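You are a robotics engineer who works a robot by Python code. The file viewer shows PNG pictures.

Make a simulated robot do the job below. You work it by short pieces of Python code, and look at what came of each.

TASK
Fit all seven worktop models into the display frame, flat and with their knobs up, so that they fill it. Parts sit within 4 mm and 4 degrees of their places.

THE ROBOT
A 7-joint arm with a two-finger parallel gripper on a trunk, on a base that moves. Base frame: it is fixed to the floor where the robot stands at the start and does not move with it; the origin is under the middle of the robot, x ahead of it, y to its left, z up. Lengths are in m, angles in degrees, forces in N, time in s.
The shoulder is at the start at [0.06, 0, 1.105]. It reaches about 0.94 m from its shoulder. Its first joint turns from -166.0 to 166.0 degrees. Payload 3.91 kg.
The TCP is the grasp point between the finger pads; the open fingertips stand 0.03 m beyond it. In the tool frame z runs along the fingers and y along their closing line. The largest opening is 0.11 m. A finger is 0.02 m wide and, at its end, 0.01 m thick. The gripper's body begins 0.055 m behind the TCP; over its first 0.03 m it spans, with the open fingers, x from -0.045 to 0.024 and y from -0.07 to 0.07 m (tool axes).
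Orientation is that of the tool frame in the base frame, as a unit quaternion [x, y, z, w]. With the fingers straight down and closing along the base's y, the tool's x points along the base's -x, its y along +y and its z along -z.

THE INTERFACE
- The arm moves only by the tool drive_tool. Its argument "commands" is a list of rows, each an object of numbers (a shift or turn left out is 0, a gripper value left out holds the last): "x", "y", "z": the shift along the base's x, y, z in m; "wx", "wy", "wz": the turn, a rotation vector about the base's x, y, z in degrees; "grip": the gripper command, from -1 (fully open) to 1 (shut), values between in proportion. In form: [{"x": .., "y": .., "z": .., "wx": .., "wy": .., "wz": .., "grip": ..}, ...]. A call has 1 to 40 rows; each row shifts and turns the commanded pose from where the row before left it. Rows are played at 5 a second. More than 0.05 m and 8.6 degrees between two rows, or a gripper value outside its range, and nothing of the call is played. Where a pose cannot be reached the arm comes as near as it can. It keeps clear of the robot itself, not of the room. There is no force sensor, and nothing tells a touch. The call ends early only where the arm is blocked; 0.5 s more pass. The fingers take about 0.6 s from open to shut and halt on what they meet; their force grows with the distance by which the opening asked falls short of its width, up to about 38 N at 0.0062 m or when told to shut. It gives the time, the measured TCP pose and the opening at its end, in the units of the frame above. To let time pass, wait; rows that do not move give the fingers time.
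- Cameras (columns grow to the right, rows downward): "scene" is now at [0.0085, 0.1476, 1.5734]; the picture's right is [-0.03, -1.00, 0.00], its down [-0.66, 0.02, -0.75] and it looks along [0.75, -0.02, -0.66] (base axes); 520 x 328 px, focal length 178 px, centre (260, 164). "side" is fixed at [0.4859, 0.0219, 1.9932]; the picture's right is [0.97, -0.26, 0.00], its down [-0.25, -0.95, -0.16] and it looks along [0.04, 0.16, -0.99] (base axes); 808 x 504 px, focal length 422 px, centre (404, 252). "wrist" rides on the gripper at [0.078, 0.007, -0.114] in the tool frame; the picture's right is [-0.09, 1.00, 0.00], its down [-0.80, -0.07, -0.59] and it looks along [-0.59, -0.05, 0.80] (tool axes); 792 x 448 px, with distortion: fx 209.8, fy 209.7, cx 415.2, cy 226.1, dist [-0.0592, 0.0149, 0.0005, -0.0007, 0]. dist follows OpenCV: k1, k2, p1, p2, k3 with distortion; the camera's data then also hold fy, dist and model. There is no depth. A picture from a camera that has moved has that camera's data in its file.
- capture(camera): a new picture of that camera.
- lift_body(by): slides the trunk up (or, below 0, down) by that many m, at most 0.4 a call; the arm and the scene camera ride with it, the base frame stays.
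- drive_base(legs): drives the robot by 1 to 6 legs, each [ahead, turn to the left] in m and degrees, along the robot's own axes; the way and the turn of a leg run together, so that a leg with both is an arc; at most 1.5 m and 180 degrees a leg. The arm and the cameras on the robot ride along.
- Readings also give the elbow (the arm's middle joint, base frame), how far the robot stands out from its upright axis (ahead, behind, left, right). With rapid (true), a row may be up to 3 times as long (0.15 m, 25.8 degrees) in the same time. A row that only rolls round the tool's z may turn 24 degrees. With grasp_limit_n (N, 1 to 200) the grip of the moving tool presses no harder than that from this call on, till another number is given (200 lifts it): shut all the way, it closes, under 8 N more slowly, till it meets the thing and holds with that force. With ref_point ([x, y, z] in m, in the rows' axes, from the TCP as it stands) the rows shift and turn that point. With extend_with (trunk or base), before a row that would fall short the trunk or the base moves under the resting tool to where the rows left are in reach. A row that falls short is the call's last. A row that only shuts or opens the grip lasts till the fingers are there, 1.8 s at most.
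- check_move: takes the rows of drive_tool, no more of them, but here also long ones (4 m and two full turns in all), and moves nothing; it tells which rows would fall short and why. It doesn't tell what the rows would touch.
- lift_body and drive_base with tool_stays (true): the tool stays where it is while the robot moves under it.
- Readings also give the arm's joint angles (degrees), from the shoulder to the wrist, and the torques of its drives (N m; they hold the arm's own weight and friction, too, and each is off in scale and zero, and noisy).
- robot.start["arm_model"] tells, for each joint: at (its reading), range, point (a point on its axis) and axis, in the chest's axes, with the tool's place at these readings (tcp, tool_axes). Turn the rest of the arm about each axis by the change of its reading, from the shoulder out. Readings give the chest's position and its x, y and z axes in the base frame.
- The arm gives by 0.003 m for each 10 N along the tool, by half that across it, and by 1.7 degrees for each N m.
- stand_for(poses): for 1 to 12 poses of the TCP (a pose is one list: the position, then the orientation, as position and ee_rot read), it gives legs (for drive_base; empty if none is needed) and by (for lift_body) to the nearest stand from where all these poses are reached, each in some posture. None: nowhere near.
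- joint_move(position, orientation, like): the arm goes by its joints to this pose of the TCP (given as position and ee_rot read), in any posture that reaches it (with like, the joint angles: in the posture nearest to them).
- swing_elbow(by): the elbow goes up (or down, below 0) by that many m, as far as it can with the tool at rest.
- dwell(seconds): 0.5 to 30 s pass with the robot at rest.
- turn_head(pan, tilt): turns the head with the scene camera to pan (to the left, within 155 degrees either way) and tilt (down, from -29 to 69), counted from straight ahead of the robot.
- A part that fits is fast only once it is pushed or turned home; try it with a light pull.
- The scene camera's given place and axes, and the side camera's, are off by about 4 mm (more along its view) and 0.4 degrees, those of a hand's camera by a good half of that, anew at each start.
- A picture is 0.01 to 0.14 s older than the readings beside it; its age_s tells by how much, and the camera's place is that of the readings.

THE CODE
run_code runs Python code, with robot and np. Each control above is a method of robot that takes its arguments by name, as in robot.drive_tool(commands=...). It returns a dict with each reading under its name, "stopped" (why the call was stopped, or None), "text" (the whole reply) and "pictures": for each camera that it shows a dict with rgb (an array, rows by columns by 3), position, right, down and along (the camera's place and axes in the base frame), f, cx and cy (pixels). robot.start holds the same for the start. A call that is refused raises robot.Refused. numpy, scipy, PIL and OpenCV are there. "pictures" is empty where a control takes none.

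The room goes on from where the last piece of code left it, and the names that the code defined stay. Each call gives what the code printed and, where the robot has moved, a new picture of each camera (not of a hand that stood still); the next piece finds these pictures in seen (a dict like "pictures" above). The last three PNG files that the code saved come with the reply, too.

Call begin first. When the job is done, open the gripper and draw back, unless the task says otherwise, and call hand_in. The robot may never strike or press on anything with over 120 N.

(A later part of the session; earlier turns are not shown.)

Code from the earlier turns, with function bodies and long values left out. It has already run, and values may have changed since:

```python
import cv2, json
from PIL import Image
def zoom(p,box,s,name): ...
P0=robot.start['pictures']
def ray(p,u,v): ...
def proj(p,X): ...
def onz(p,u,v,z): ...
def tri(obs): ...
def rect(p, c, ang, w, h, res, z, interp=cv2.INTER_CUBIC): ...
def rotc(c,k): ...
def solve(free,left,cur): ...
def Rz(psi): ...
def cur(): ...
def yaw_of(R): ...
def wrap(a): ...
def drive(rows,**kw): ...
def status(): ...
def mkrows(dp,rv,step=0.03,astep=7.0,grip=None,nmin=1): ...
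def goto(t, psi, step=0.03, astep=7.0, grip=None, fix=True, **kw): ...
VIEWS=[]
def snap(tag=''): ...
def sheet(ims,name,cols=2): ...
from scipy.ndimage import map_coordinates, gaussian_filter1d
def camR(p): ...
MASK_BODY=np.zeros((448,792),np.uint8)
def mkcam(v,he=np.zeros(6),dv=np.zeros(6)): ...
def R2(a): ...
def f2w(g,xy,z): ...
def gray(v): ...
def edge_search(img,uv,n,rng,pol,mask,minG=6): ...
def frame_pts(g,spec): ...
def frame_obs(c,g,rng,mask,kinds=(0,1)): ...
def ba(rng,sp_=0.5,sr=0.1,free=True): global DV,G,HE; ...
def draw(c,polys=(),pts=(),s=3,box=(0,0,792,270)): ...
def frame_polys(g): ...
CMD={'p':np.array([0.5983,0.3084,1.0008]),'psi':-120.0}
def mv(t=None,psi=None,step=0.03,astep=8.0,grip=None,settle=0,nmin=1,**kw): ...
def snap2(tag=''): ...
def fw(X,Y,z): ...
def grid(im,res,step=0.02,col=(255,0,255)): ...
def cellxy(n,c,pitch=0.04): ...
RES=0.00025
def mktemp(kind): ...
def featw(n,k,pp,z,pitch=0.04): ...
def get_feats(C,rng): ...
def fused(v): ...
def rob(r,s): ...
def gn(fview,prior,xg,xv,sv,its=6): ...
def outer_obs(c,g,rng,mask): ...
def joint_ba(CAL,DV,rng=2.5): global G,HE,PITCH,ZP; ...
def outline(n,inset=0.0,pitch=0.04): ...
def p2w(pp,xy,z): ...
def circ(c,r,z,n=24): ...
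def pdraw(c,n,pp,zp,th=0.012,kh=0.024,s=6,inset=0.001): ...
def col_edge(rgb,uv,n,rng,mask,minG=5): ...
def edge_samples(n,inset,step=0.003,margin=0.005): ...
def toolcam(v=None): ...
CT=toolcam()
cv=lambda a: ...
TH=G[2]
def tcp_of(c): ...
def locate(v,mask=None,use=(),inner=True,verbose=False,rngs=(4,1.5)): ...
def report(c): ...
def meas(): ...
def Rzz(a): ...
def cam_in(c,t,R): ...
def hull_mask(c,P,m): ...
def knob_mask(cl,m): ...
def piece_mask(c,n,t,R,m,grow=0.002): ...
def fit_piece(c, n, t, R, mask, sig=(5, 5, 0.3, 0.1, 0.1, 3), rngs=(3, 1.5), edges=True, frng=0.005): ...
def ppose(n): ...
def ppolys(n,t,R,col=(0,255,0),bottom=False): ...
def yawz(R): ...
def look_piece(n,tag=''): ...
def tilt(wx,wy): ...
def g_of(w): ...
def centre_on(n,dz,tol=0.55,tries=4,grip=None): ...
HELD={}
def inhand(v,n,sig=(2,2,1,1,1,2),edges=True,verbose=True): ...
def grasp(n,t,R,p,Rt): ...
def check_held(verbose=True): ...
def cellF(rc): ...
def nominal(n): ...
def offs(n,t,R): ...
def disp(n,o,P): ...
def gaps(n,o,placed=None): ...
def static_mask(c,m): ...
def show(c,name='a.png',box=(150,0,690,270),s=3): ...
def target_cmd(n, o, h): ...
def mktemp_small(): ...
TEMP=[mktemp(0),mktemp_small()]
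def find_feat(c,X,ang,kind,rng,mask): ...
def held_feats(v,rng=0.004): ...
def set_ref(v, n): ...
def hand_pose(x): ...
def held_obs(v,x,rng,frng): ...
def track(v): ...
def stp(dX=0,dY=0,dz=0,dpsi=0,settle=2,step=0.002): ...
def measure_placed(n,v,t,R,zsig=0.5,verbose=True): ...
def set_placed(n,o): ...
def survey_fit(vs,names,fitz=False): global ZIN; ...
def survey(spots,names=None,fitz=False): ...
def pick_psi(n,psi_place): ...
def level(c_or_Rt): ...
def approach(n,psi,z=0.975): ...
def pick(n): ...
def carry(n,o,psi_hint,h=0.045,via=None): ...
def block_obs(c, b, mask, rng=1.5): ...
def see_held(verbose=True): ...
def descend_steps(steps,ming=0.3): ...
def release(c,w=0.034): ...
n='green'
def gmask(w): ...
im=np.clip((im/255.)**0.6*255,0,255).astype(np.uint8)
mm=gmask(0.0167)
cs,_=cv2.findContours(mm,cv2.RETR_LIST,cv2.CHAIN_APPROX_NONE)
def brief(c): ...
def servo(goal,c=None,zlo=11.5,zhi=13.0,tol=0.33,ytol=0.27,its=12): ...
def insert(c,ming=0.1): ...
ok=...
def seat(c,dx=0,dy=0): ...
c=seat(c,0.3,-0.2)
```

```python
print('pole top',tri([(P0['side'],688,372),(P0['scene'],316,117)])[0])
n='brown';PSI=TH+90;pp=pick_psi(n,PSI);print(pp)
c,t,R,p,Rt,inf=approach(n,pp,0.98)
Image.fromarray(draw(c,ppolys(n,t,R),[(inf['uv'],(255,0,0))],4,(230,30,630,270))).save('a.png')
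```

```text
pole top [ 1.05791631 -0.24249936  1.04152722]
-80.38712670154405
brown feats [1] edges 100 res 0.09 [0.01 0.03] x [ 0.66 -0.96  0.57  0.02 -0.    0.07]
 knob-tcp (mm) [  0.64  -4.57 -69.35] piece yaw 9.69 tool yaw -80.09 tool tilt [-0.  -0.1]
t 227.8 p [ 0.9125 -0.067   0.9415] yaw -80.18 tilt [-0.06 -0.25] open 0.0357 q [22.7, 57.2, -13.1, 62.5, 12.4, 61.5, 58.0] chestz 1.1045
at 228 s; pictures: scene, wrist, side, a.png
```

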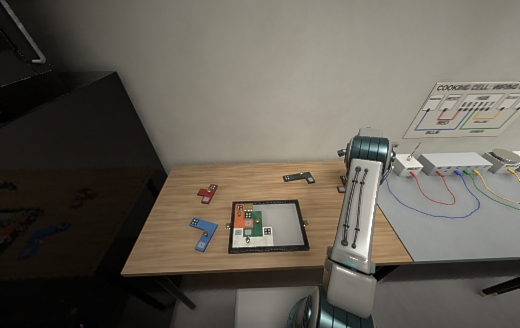

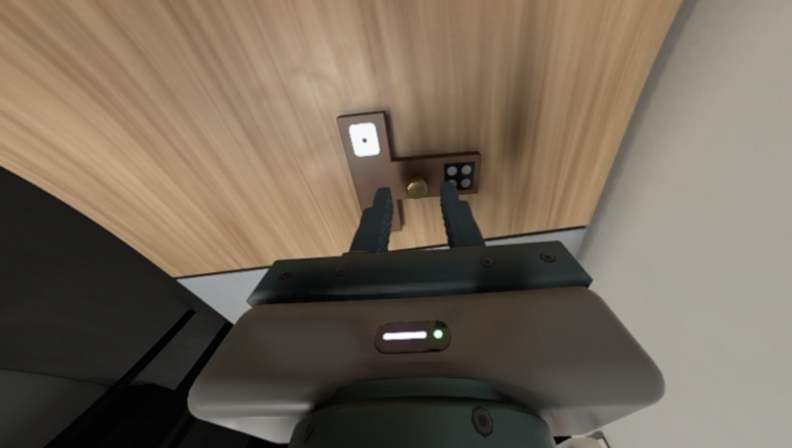

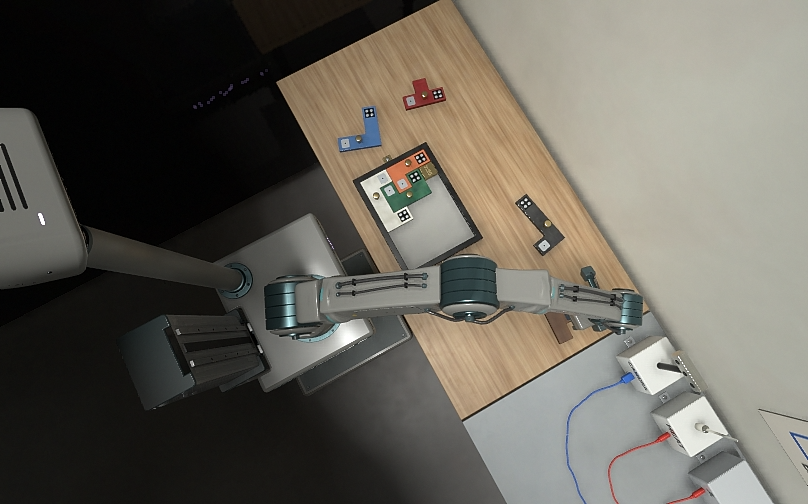

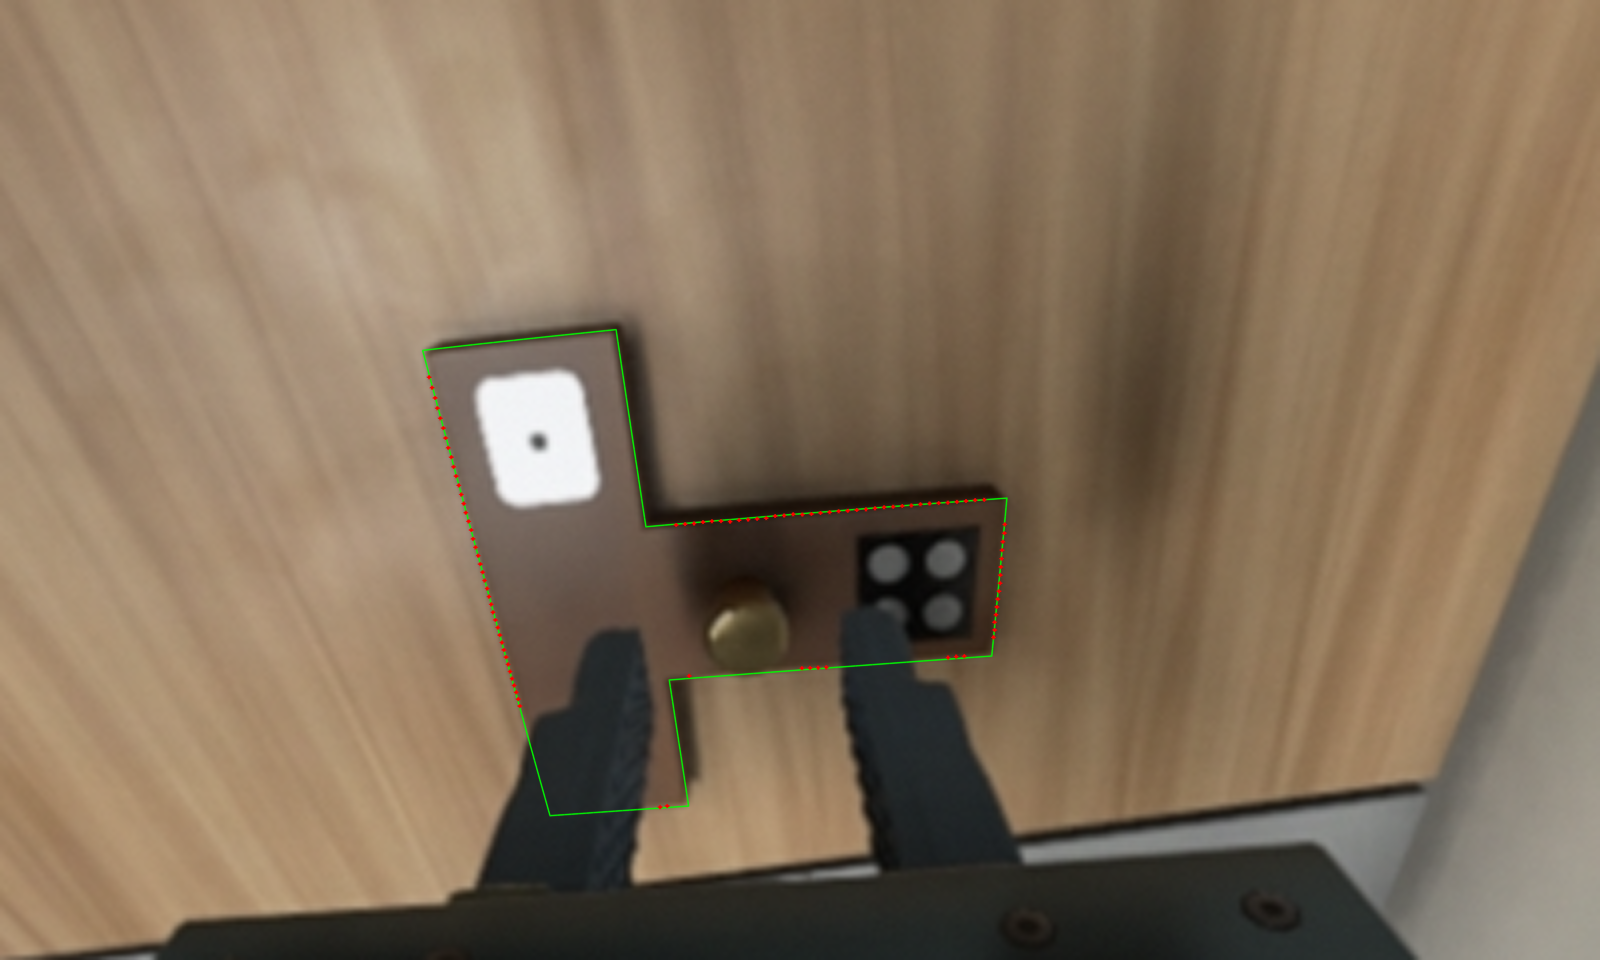

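```python
v=pick(n)
c=carry(n,[-0.2,-1.5,0],PSI,via=[(fw(0.12,-0.28,0),pp+60),(fw(0.06,-0.1,0),PSI)])
e=np.array([-0.2,-1.5,0])-c['ob'];stp(e[0],e[1],-(c['zb'].min()-16),e[2],step=0.008);c=see_held();show(c)
```

```text
brown feats [1] edges 100 res 0.10 [0.01 0.03] x [-0.   -0.    0.58  0.02 -0.   -0.01]
 knob-tcp (mm) [  0.64  -4.57 -69.35] piece yaw 9.68 tool yaw -80.09 tool tilt [-0.  -0.1]
brown feats [1] edges 102 res 0.11 [-0.01  0.03] x [-0.8  -0.03 -0.6   0.02  0.   -0.09]
 knob-tcp (mm) [ -0.46   0.11 -57.87] piece yaw 9.60 tool yaw -80.09 tool tilt [ 0.01 -0.1 ]
brown feats [1] edges 102 res 0.10 [-0.01  0.03] x [-0.81 -0.04 -0.59  0.02  0.   -0.1 ]
 knob-tcp (mm) [ -0.47   0.11 -57.87] piece yaw 9.58 tool yaw -80.09 tool tilt [ 0.01 -0.1 ]
brown feats [1] edges 95 res 0.10 [0.02 0.03] x [ 0.22 -0.46  0.15  0.02 -0.01 -0.08]
 knob-tcp (mm) [ -0.4    0.12 -30.13] piece yaw 9.60 tool yaw -80.13 tool tilt [ 0.   -0.11]
brown feats [1] edges 95 res 0.09 [0.   0.03] x [ 0.42  0.2   0.39  0.02 -0.   -0.1 ]
 knob-tcp (mm) [ -0.44   0.09 -30.88] piece yaw 9.59 tool yaw -80.14 tool tilt [-0.   -0.09]
opening 0.0165
ref brown feats [1] edges 106 res 0.09 [0.02 0.03] x [ 0.27  0.04  0.35  0.02 -0.01  0.01] [ 0.25 -0.14 31.55] [-0.16  0.08] [1]
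0.0165 hand x [ 0.03  0.04  0.07  0.06  0.08 -0.04] marks {1: 0.98} res [-0.01 -0.01] edges 75 0.06
0.0165 hand x [-0.01  0.05  0.11  0.08  0.22 -0.01] marks {1: 0.99} res [-0.02 -0.01] edges 78 0.08
0.0165 hand x [ 0.03  0.03  0.18  0.05  0.13 -0.05] marks {1: 0.99} res [-0.   -0.01] edges 76 0.05
t 245.8 p [0.6353 0.312  0.9561] yaw 104.54 tilt [0.16 0.02] open 0.0165 q [12.0, 28.4, 33.1, 122.5, -26.2, 35.9, -51.3] chestz 1.1056
off [-0.34  1.42  0.08] under [-0.34  1.45] bottom-floor 43.8..44.2 {'wall+X': 1.35, 'white-X': 1.08, 'green+Y': 0.38, 'green-X': 1.4, 'block+Y': -0.54}
     sides [0, 0, 48, 0] feats 1 res 0.05 0.07 dv [-0.21  0.51  0.41  0.07  0.03  0.02] | hand x [ 0.1  -0.    0.2  -0.13 -0.21 -0.23] marks {1: 0.98} res [ 0.03 -0.01] edges 66 0.07 tcp-cmd [-0.9  2.7 -1.2]
off [ 0.28 -1.62  0.07] under [ 0.33 -1.62] bottom-floor 16.0..16.5 {'wall+X': 0.7, 'white-X': 1.75, 'green+Y': 3.44, 'green-X': 2.07, 'block+Y': 2.54}
     sides [0, 0, 41, 0] feats 0 res 0.07 -1.00 dv [-0.02 -0.01  0.02  0.03  0.01  0.04] | hand x [ 0.04  0.01  0.22  0.04 -0.19 -0.12] marks {1: 0.99} res [ 0.   -0.01] edges 63 0.10 tcp-cmd [-0.4  2.7 -1.1]
at 247 s; pictures: scene, wrist, side, a.png
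```

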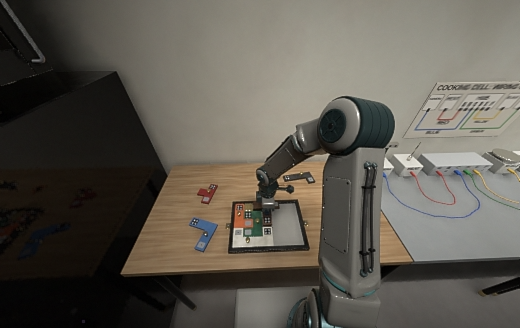

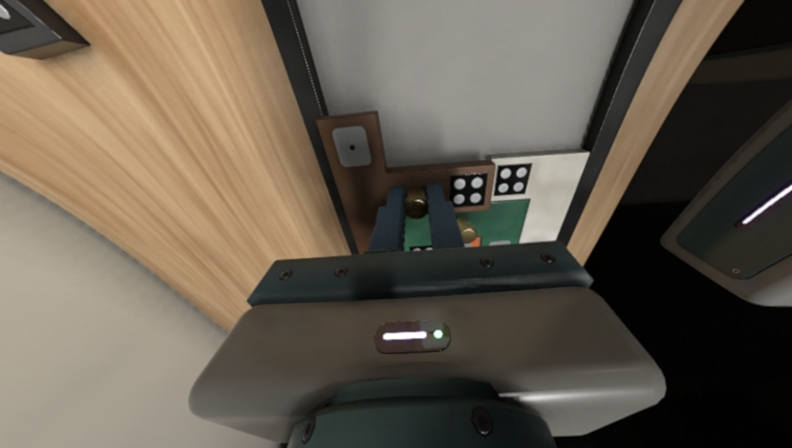

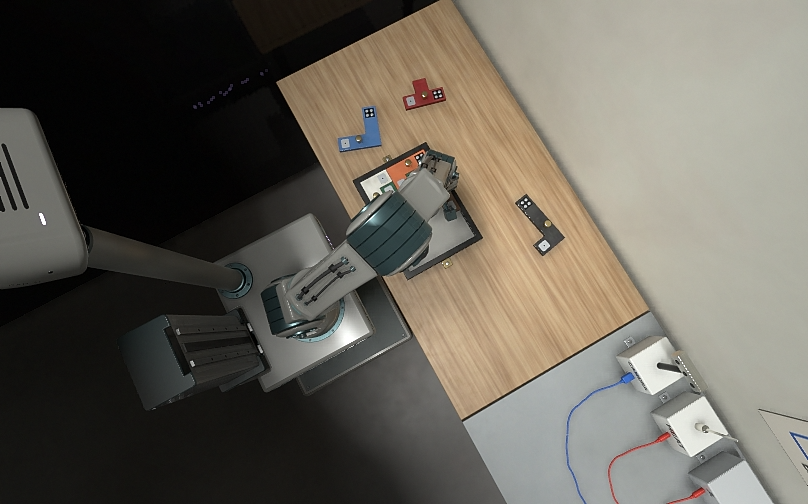

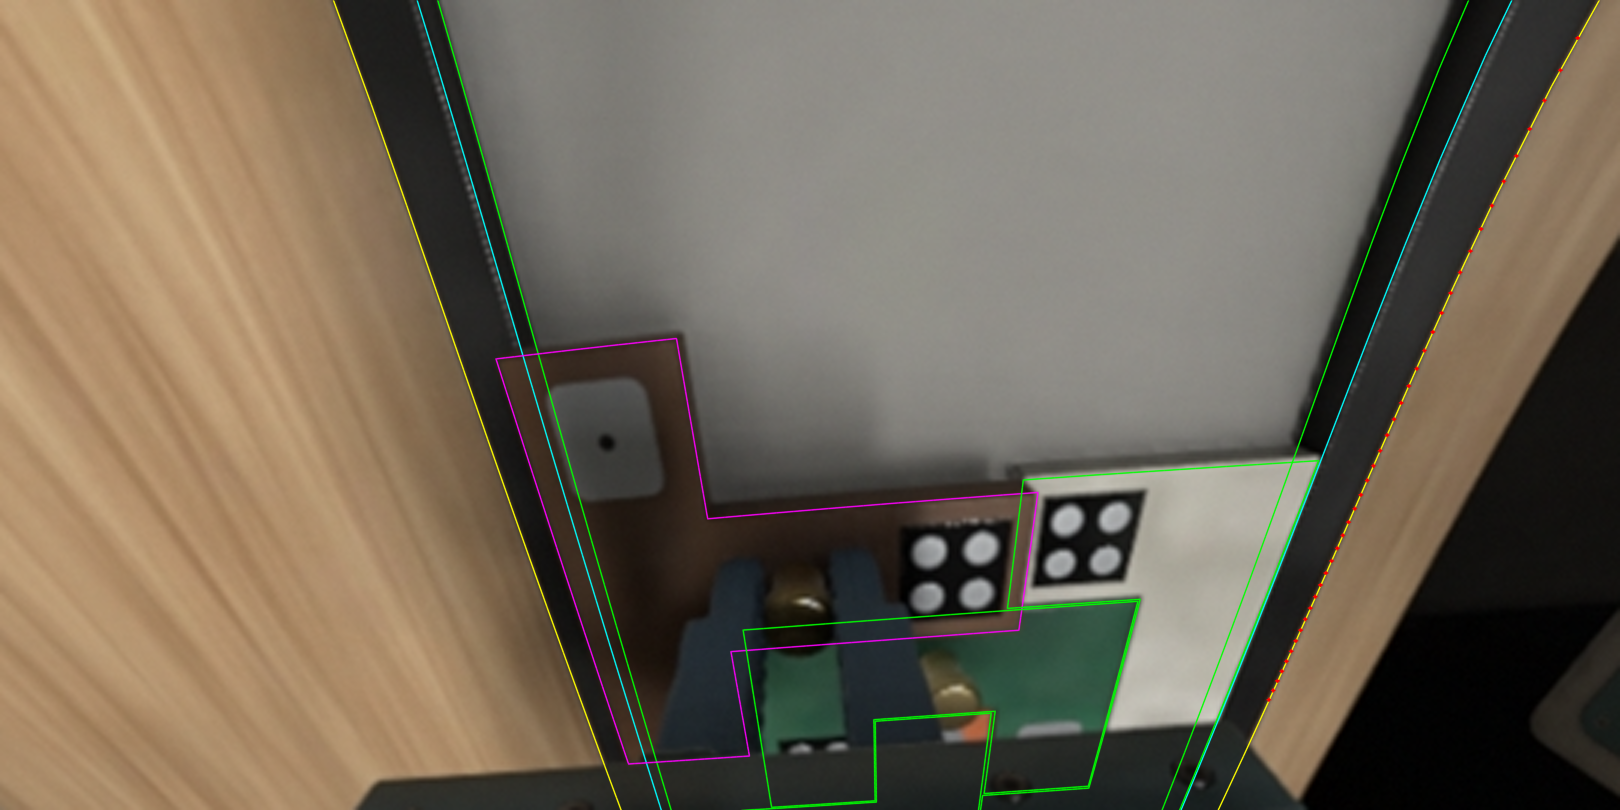

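```python
def outer_obs(c,g,rng,mask):
    sp,uv,n=frame_obs(c,g,rng,mask,kinds=(1,))
    cl=R2(g[2]).T@(c['position'][:2]-g[:2]*1e-3);h=c['position'][2]-g[7]*1e-3
    keep=np.ones(len(sp),bool)
    if (g[5]*1e-3-cl[0])/h<0.33: keep&=sp[:,0]!=0
    keep&=map_coordinates(gray(c),[(uv-4*n)[:,1],(uv-4*n)[:,0]],order=1,mode='nearest')<65
    return sp[keep],uv[keep],n[keep]
def find_feat(c,X,ang,kind,rng,mask):
    d=X-c['position']
    if d@c['along']<0.3*np.linalg.norm(d) or -d[2]<0.5*np.linalg.norm(d):return None
    hs=(0.0115 if kind==0 else 0.0036);ht=0.0085 if kind==0 else 0.0036
    cs=proj(c,X+np.array([[*(R2(ang)@[a,b]),0] for a in (-ht,0,ht) for b in (-ht,0,ht)]))
    if cs.min()<3 or cs[:,0].max()>788 or cs[:,1].max()>444 or mask[cs[:,1].round().astype(int),cs[:,0].round().astype(int)].any():return None
    w=2*round((hs+rng)/RES)*RES
    im=rect(c,X,ang,w,w,RES,X[2]).astype(np.float32).mean(2)
    if kind==1: im=np.log(im+25)
    m=cv2.matchTemplate(im,TEMP[kind],cv2.TM_CCOEFF_NORMED);j,i=np.unravel_index(m.argmax(),m.shape)
    if m[j,i]<(0.8 if kind==0 else 0.7) or min(i,j)==0 or i==m.shape[1]-1 or j==m.shape[0]-1:return None
    pk=lambda a,b,c_:0.5*(a-c_)/(a-2*b+c_)
    h=TEMP[kind].shape[0]//2
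    x=i+pk(*m[j,i-1:i+2])+h-im.shape[1]/2;y=j+pk(*m[j-1:j+2,i])+h-im.shape[0]/2
    Y=X.copy();Y[:2]+=R2(ang)@np.array([-y,-x])*RES
    return proj(c,Y),m[j,i]
_pm=piece_mask
def piece_mask(c,n,t,R,m,grow=0.002): _pm(c,n,t,R,m,0.0007)
c=see_held()
c,ok=servo([-0.1,-1.0,0.0],c,tol=0.45)
if ok: c,ok=insert(c)
print(ok,gaps(n,c['ob']));show(c)
```

```text
off [ 0.21 -0.77  0.08] under [ 0.22 -0.78] bottom-floor 16.5..16.7 {'wall+X': 0.8, 'white-X': 1.64, 'green+Y': 2.61, 'green-X': 1.96, 'block+Y': 1.7}
     sides [45, 0, 41, 0] feats 1 res 0.05 0.09 dv [-0.18  0.85 -0.05  0.07  0.04 -0.01] | hand x [ 0.14  0.12 -0.1  -0.08 -0.08 -0.18] marks {0: 0.98, 1: 0.98} res [-0.06  0.01  0.   -0.01] edges 60 0.14 tcp-cmd [-0.5  3.7 -1.1]
  under [ 0.22 -0.78  0.08] z 16.5..16.7 min gap wall+X 0.8 hand [ 0.14  0.12 -0.1  -0.08 -0.08 -0.18] sides [45, 0, 41, 0] feats 1 res 0.05 0.09
  under [ 0.35 -0.65  0.06] z 14.0..14.2 min gap wall+X 0.69 hand [ 0.13  0.12 -0.08 -0.06 -0.08 -0.17] sides [45, 0, 41, 0] feats 1 res 0.04 0.06
  under [-0.69 -0.52  0.08] z 12.5..12.8 min gap white-X 0.74 hand [ 0.13  0.14 -0.07 -0.02 -0.11 -0.16] sides [45, 0, 40, 0] feats 1 res 0.03 0.08
  under [-0.57 -0.42  0.09] z 12.1..12.3 min gap white-X 0.85 hand [ 0.14  0.12 -0.08 -0.05 -0.12 -0.17] sides [44, 0, 40, 0] feats 1 res 0.04 0.08
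  under [ 0.58 -1.53  0.04] z 11.6..11.9 min gap wall+X 0.48 hand [ 0.12  0.13 -0.08 -0.03 -0.04 -0.15] sides [44, 0, 40, 0] feats 1 res 0.05 0.04
  under [-0.49 -1.34  0.06] z 12.2..12.5 min gap white-X 0.93 hand [ 0.12  0.14 -0.07 -0.02 -0.1  -0.16] sides [44, 0, 40, 0] feats 1 res 0.06 0.05
  under [-0.45 -1.32  0.05] z 10.2..10.5 min gap white-X 0.98 hand [ 0.13  0.13 -0.09 -0.03 -0.1  -0.16] sides [44, 0, 40, 0] feats 1 res 0.04 0.07
  under [-0.1  -1.01  0.08] z 8.2..8.5 min gap wall+X 1.11 hand [ 0.12  0.13 -0.09 -0.05 -0.08 -0.17] sides [43, 0, 39, 0] feats 1 res 0.04 0.05
  under [ 0.07 -0.83  0.11] z 5.6..6.1 min gap wall+X 0.91 hand [ 0.19  0.11 -0.13 -0.09 -0.31 -0.2 ] sides [43, 0, 39, 0] feats 1 res 0.04 0.04
  under [ 0.09 -1.55  0.16] z 1.2..1.5 min gap wall+X 0.85 hand [ 0.14  0.06 -0.04 -0.3  -0.12 -0.24] sides [42, 0, 40, 0] feats 1 res 0.04 0.05
True {'wall+X': 0.85, 'white-X': 1.48, 'green+Y': 3.41, 'green-X': 1.78, 'block+Y': 2.39}
at 254 s; pictures: scene, wrist, side, a.png
```

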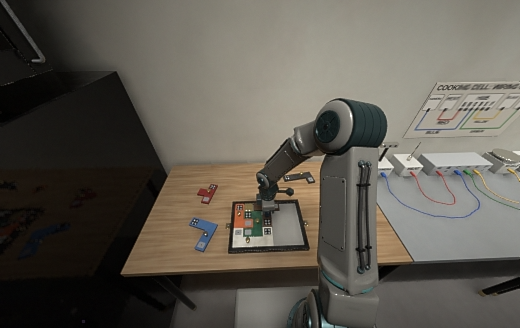

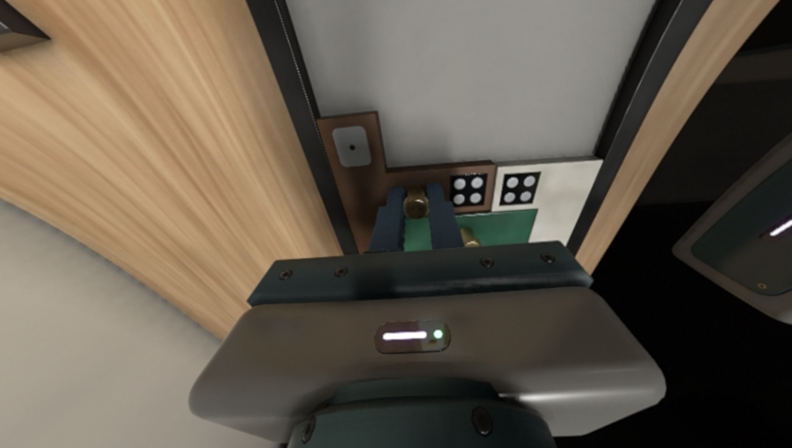

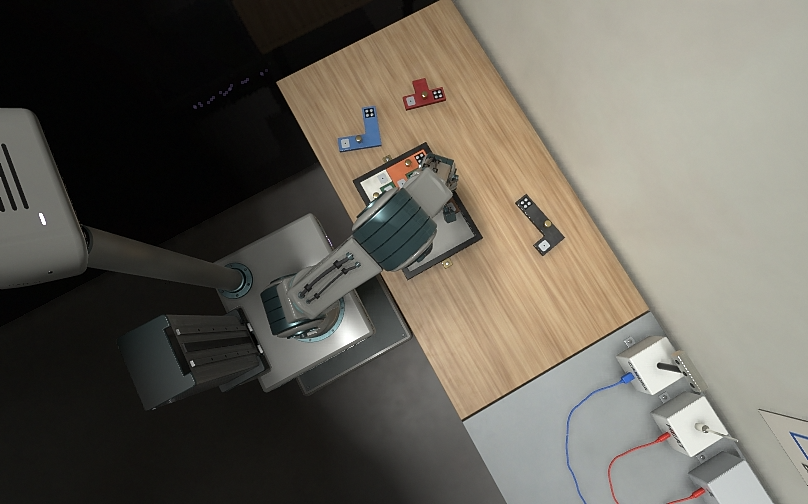

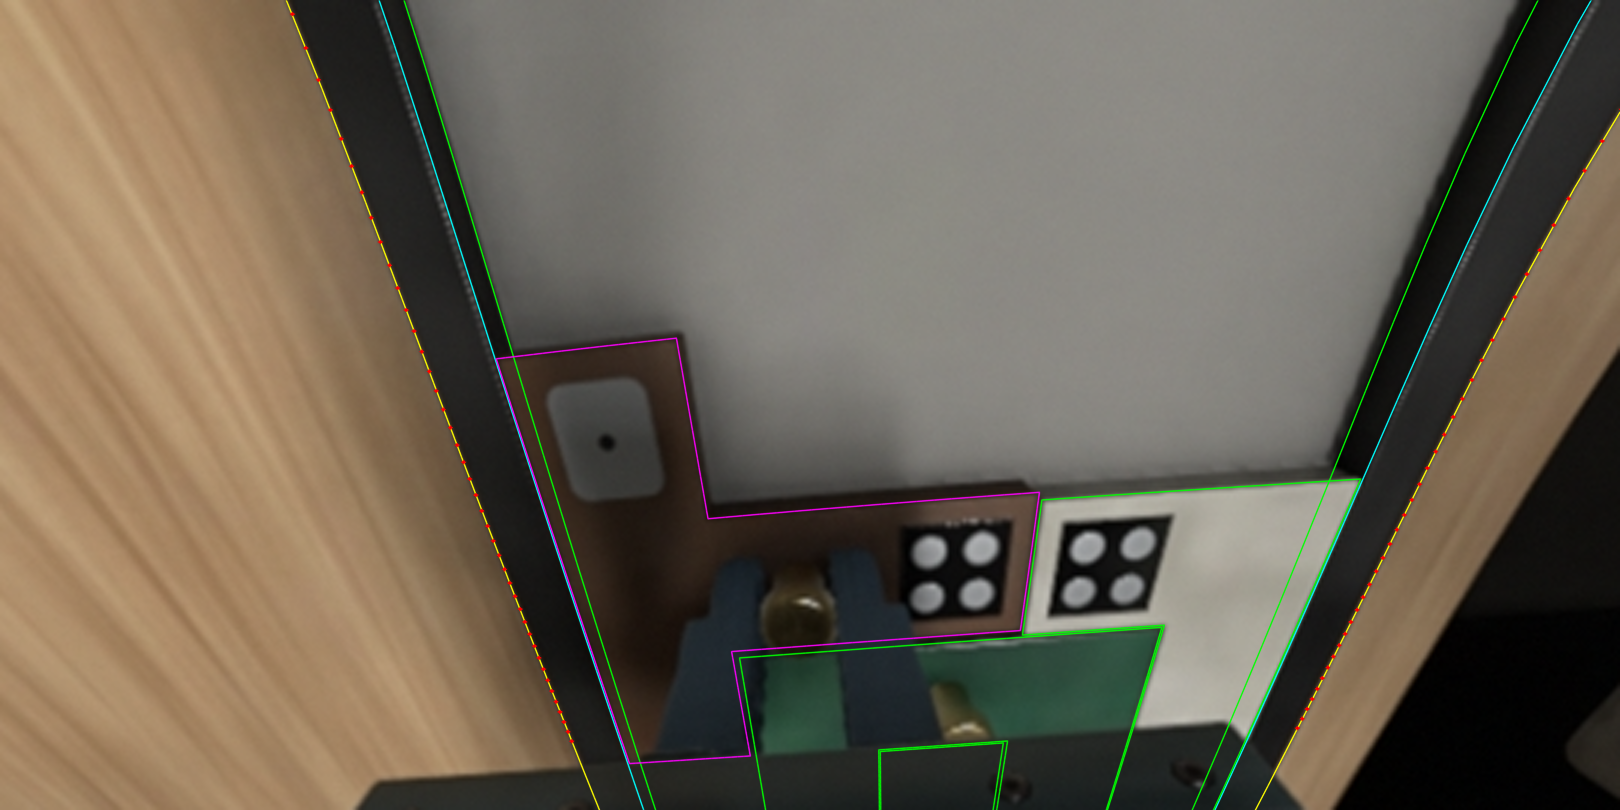

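```python
def slide(goal,c,tol=0.4,its=5):
    goal=np.array(goal,float);tot=np.zeros(2);e0=goal[:2]-c['o'][:2]
    for i in range(its):
        e=goal[:2]-c['o'][:2]
        if np.abs(e).max()<tol:break
        d=np.where(np.abs(e)<tol,0,np.where(np.abs(e)<1.2,0.7*e,e-0.3*np.sign(e)))
        d=np.where(np.abs(tot+d)>np.abs(e0)+1.0,0,d)   # never push on by over 1 mm
        if not d.any():break
        tot+=d;stp(d[0],d[1],0);c=see_held(False);brief(c)
    return c
c=slide([0.6,0.5],c);c=seat(c);print(gaps(n,c['o']))
if c['zb'].mean()<1.0:
    release(c)
    Cs=survey([(0.02,0.0,0.98,104),(0.05,0.0,1.0,59),(0.07,0.02,0.99,14),(0.02,-0.01,0.99,-76)]);status()
    show(Cs[2])
```

```text
under [0.28 0.61 0.26] z 0.4..1.4 min gap block+Y 0.11 hand [ 0.22  0.03 -0.08 -0.37 -0.49 -0.33] sides [41, 0, 40, 0] feats 1 res 0.03 0.08
  under [-0.05  1.2   0.14] z -0.2..0.7 min gap block+Y -0.34 hand [ 0.25  0.05 -0.14 -0.28 -0.53 -0.3 ] sides [41, 0, 39, 0] feats 1 res 0.05 0.03
{'wall+X': 0.98, 'white-X': 1.38, 'green+Y': 0.75, 'green-X': 1.69, 'block+Y': -0.26}
opening 0.0345
z 879.98 marks [5, 6, 8, 5] res [0.07 0.09 0.08 0.07] [0.13 0.12 0.31 0.22]
  white [-0.48  0.71  0.07] sd [0.08 0.13 0.05] {'wall-X': 0.54, 'wall+Y': 0.32, 'green+X': 0.59, 'orange+X': 0.91, 'green-Y': 1.18, 'brown+X': 1.11, 'green+Y': 0.81}
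  orange [-0.59  0.61  0.16] sd [0.11 0.12 0.1 ] {'wall+Y': 0.32, 'green-Y': 0.84, 'white-X': 0.91, 'green+X': 0.55, 'green-X': 1.38, 'wall+X': 1.63, 'block-Y': 1.66}
  green [-0.84  0.62  0.07] sd [0.08 0.12 0.07] {'brown+X': 1.65, 'brown-Y': 0.72, 'orange+X': 1.38, 'white-X': 0.59, 'white+Y': 1.18, 'block+X': 1.87, 'orange-X': 0.55, 'orange+Y': 0.84, 'white-Y': 0.81}
  brown [-0.21  0.77 -0.1 ] sd [0.07 0.11 0.07] {'wall+X': 1.2, 'white-X': 1.11, 'green+Y': 0.72, 'green-X': 1.65, 'block+Y': 0.26}
t 266.4 p [0.6184 0.2996 0.989 ] yaw -76.10 tilt [ 0.27 -0.21] open 0.0345 q [-21.3, 18.5, -6.9, 125.4, 3.2, 36.3, 102.1] chestz 1.1057
at 266 s; pictures: scene, wrist, side, a.png
```

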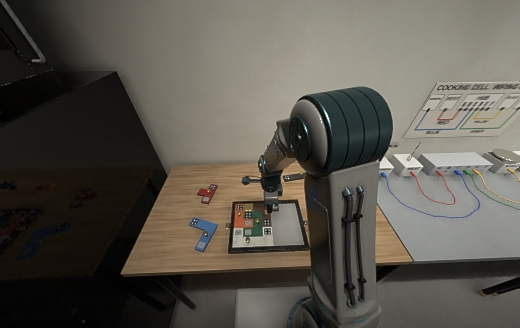

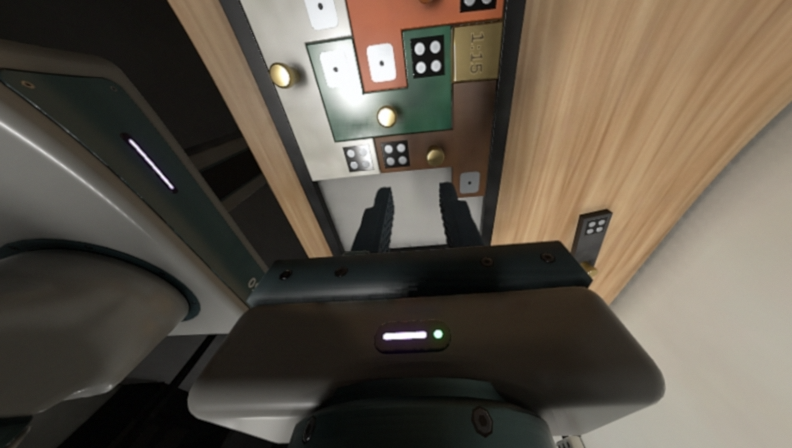

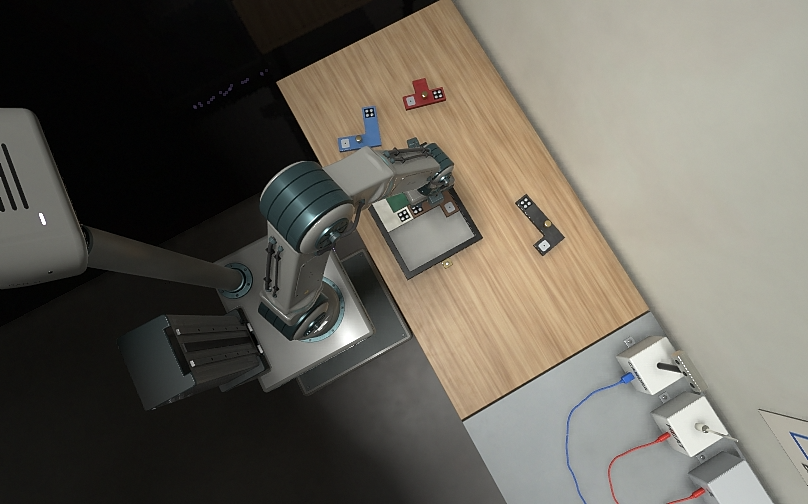

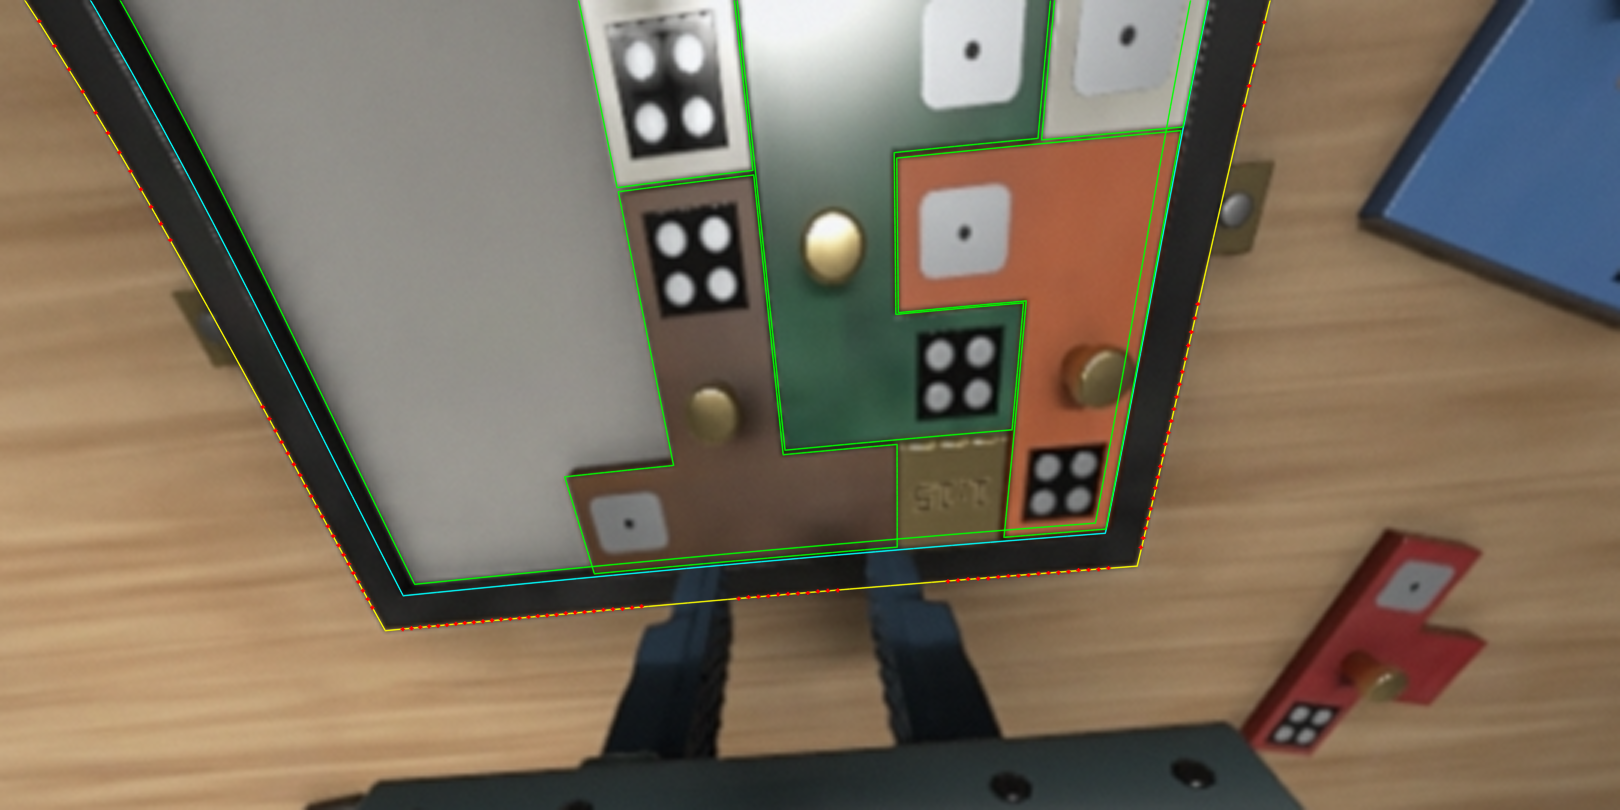

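```python
n='blue';PSI=TH+146;pp=pick_psi(n,PSI);print(pp)
c,t,R,p,Rt,inf=approach(n,pp,0.98)
Image.fromarray(draw(c,ppolys(n,t,R),[(inf['uv'],(255,0,0))],4,(230,30,630,270))).save('a.png')
```

```text
-39.53076724718247
blue feats [0, 1] edges 129 res 0.20 [-0.08 -0.05  0.1  -0.04] x [ 0.41  0.27 -0.52  0.04  0.05  0.05]
 knob-tcp (mm) [ -0.22  -1.45 -66.4 ] piece yaw -5.48 tool yaw -39.69 tool tilt [-0.05 -0.21]
t 269.8 p [0.4921 0.5348 0.9371] yaw -39.77 tilt [ 0.03 -0.25] open 0.0363 q [-44.4, 33.4, 6.0, 110.2, -5.6, 36.9, 107.2] chestz 1.1056
at 270 s; pictures: scene, wrist, side, a.png
```

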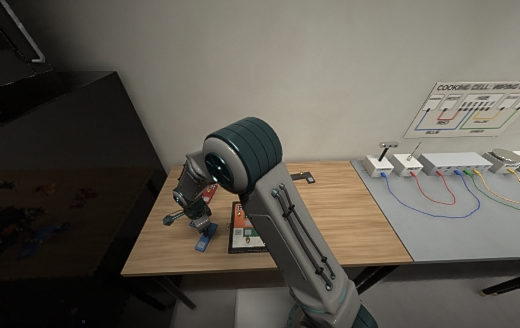

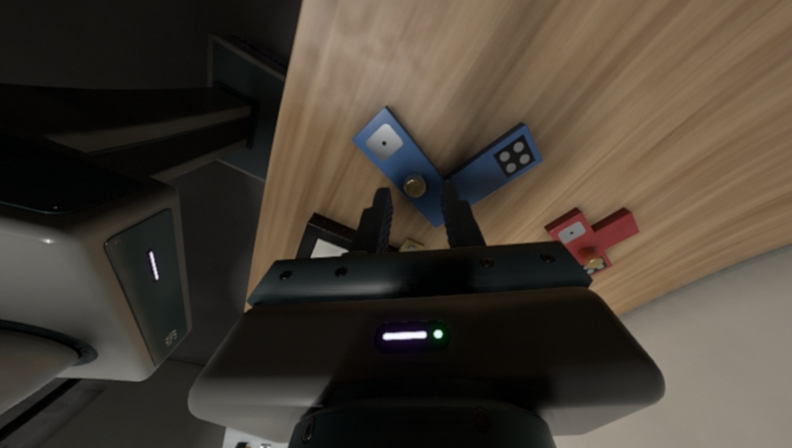

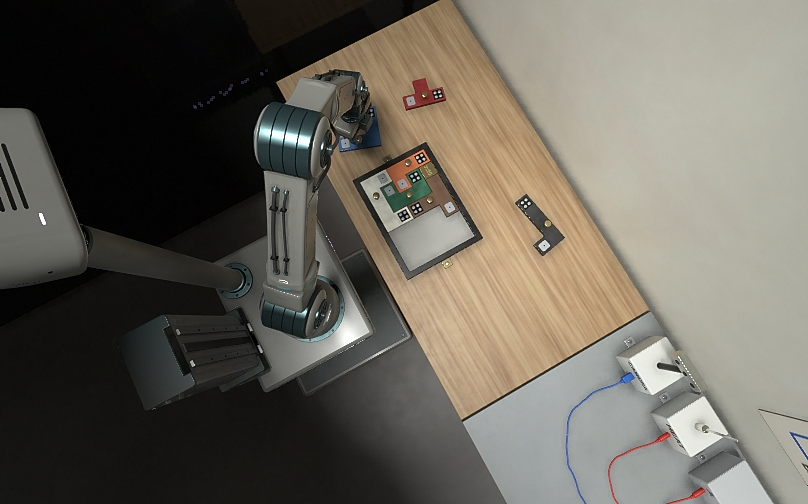

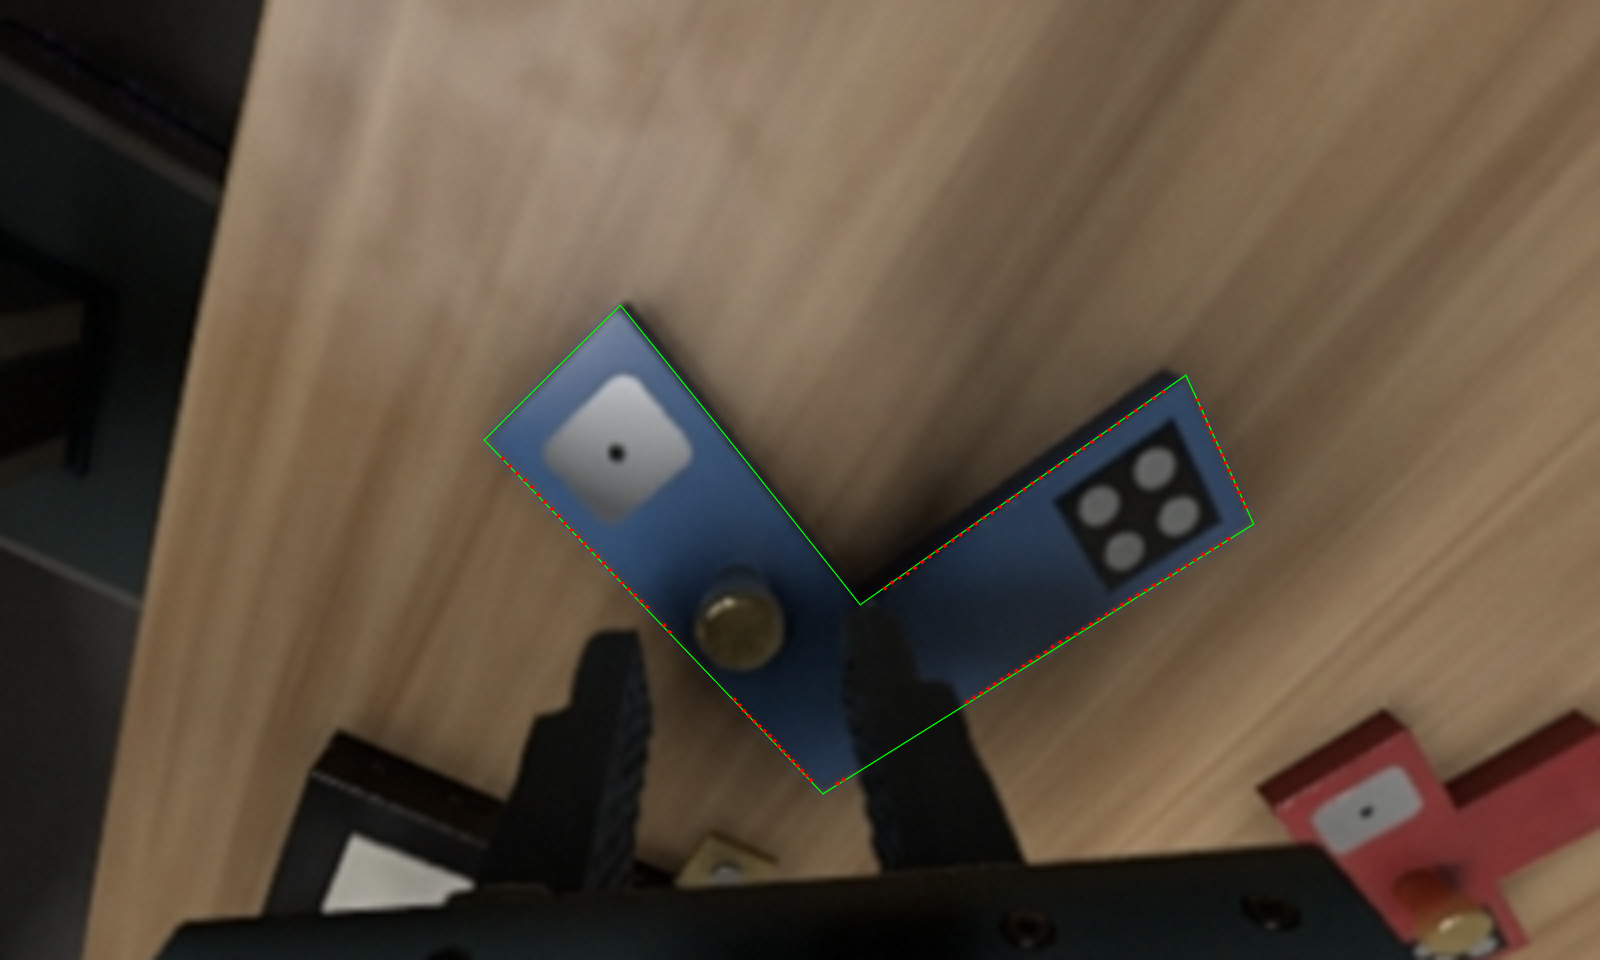

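```python
v=pick(n)
mv(CMD['p']+[0,0,0.005])
goal=np.array([1.2,0.35,0])
c=carry(n,goal,PSI,via=[(fw(0.0,0.25,0),pp+130)])
e=goal-c['ob'];stp(e[0],e[1],-(c['zb'].min()-16),e[2],step=0.008);c=see_held();show(c)
```

```text
blue feats [0, 1] edges 129 res 0.19 [-0.08 -0.04  0.09 -0.04] x [-0.   -0.   -0.5   0.03  0.05 -0.  ]
 knob-tcp (mm) [ -0.22  -1.45 -66.38] piece yaw -5.48 tool yaw -39.69 tool tilt [-0.05 -0.21]
blue feats [0, 1] edges 125 res 0.18 [-0.1  -0.06  0.1  -0.03] x [-0.17  1.51 -0.06  0.04  0.05 -0.02]
 knob-tcp (mm) [  1.86  -0.37 -59.02] piece yaw -5.50 tool yaw -39.70 tool tilt [-0.05 -0.17]
blue feats [0, 1] edges 125 res 0.26 [-0.08 -0.05  0.09 -0.04] x [-0.56  0.05 -1.32  0.02  0.06 -0.07]
 knob-tcp (mm) [ -0.82  -0.32 -57.84] piece yaw -5.55 tool yaw -39.72 tool tilt [ 0.01 -0.12]
blue feats [0, 1] edges 106 res 0.24 [-0.1  -0.03  0.09 -0.03] x [-0.02  0.41 -0.15  0.03  0.06 -0.03]
 knob-tcp (mm) [  0.05   0.05 -31.22] piece yaw -5.51 tool yaw -39.71 tool tilt [ 0.01 -0.24]
opening 0.0167
ref blue feats [0, 1] edges 118 res 0.22 [-0.12 -0.04  0.09 -0.04] x [ 0.04 -0.21  0.42  0.03  0.05 -0.38] [-0.07  0.01 31.88] [-0.09 -0.3 ] [0, 1]
0.0167 hand x [-0.18  0.05  0.04  0.09  1.09  0.09] marks {0: 0.98, 1: 0.96} res [-0.06 -0.02  0.01 -0.03] edges 82 0.20
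0.0167 hand x [-0.17  0.04  0.04  0.09  1.05  0.1 ] marks {0: 0.98, 1: 0.96} res [-0.06 -0.02  0.02 -0.03] edges 82 0.19
0.0167 hand x [-0.14  0.04  0.02  0.08  0.82  0.07] marks {0: 0.98, 1: 0.96} res [-0.06 -0.02  0.02 -0.03] edges 83 0.17
t 287.8 p [0.571  0.2579 0.9631] yaw 160.55 tilt [-0.02 -0.11] open 0.0167 q [40.5, 28.5, 61.6, 137.1, -44.2, 37.2, -91.1] chestz 1.106
off [ 3.91  3.68 -0.06] under [3.95 3.57] bottom-floor 50.1..51.5 {'wall-X': 4.95, 'white+Y': -1.95, 'brown+Y': -1.7, 'wall-Y': 4.69}
     sides [46, 15, 0, 5] feats 5 res 0.09 0.08 dv [ 0.46 -0.23 -0.52 -0.01 -0.03  0.02] | hand x [ 0.07 -0.07 -0.06  0.02  0.37  0.13] marks {0: 0.99, 1: 0.98} res [-0.04 -0.01  0.05 -0.01] edges 81 0.08 tcp-cmd [ 1.7  3.9 -0.6]
off [-0.04 -0.15 -0.06] under [-0.01 -0.25] bottom-floor 15.3..16.6 {'wall-X': 0.99, 'white+Y': 1.87, 'brown+Y': 2.12, 'wall-Y': 0.87}
     sides [42, 15, 0, 22] feats 5 res 0.11 0.11 dv [ 0.66 -0.49  0.3   0.05  0.01  0.09] | hand x [ 0.05 -0.01 -0.07  0.05  0.3   0.09] marks {0: 0.99, 1: 0.99} res [ 0.   -0.02 -0.01  0.02] edges 82 0.06 tcp-cmd [ 0.8  3.  -1.3]
at 289 s; pictures: scene, wrist, side, a.png
```

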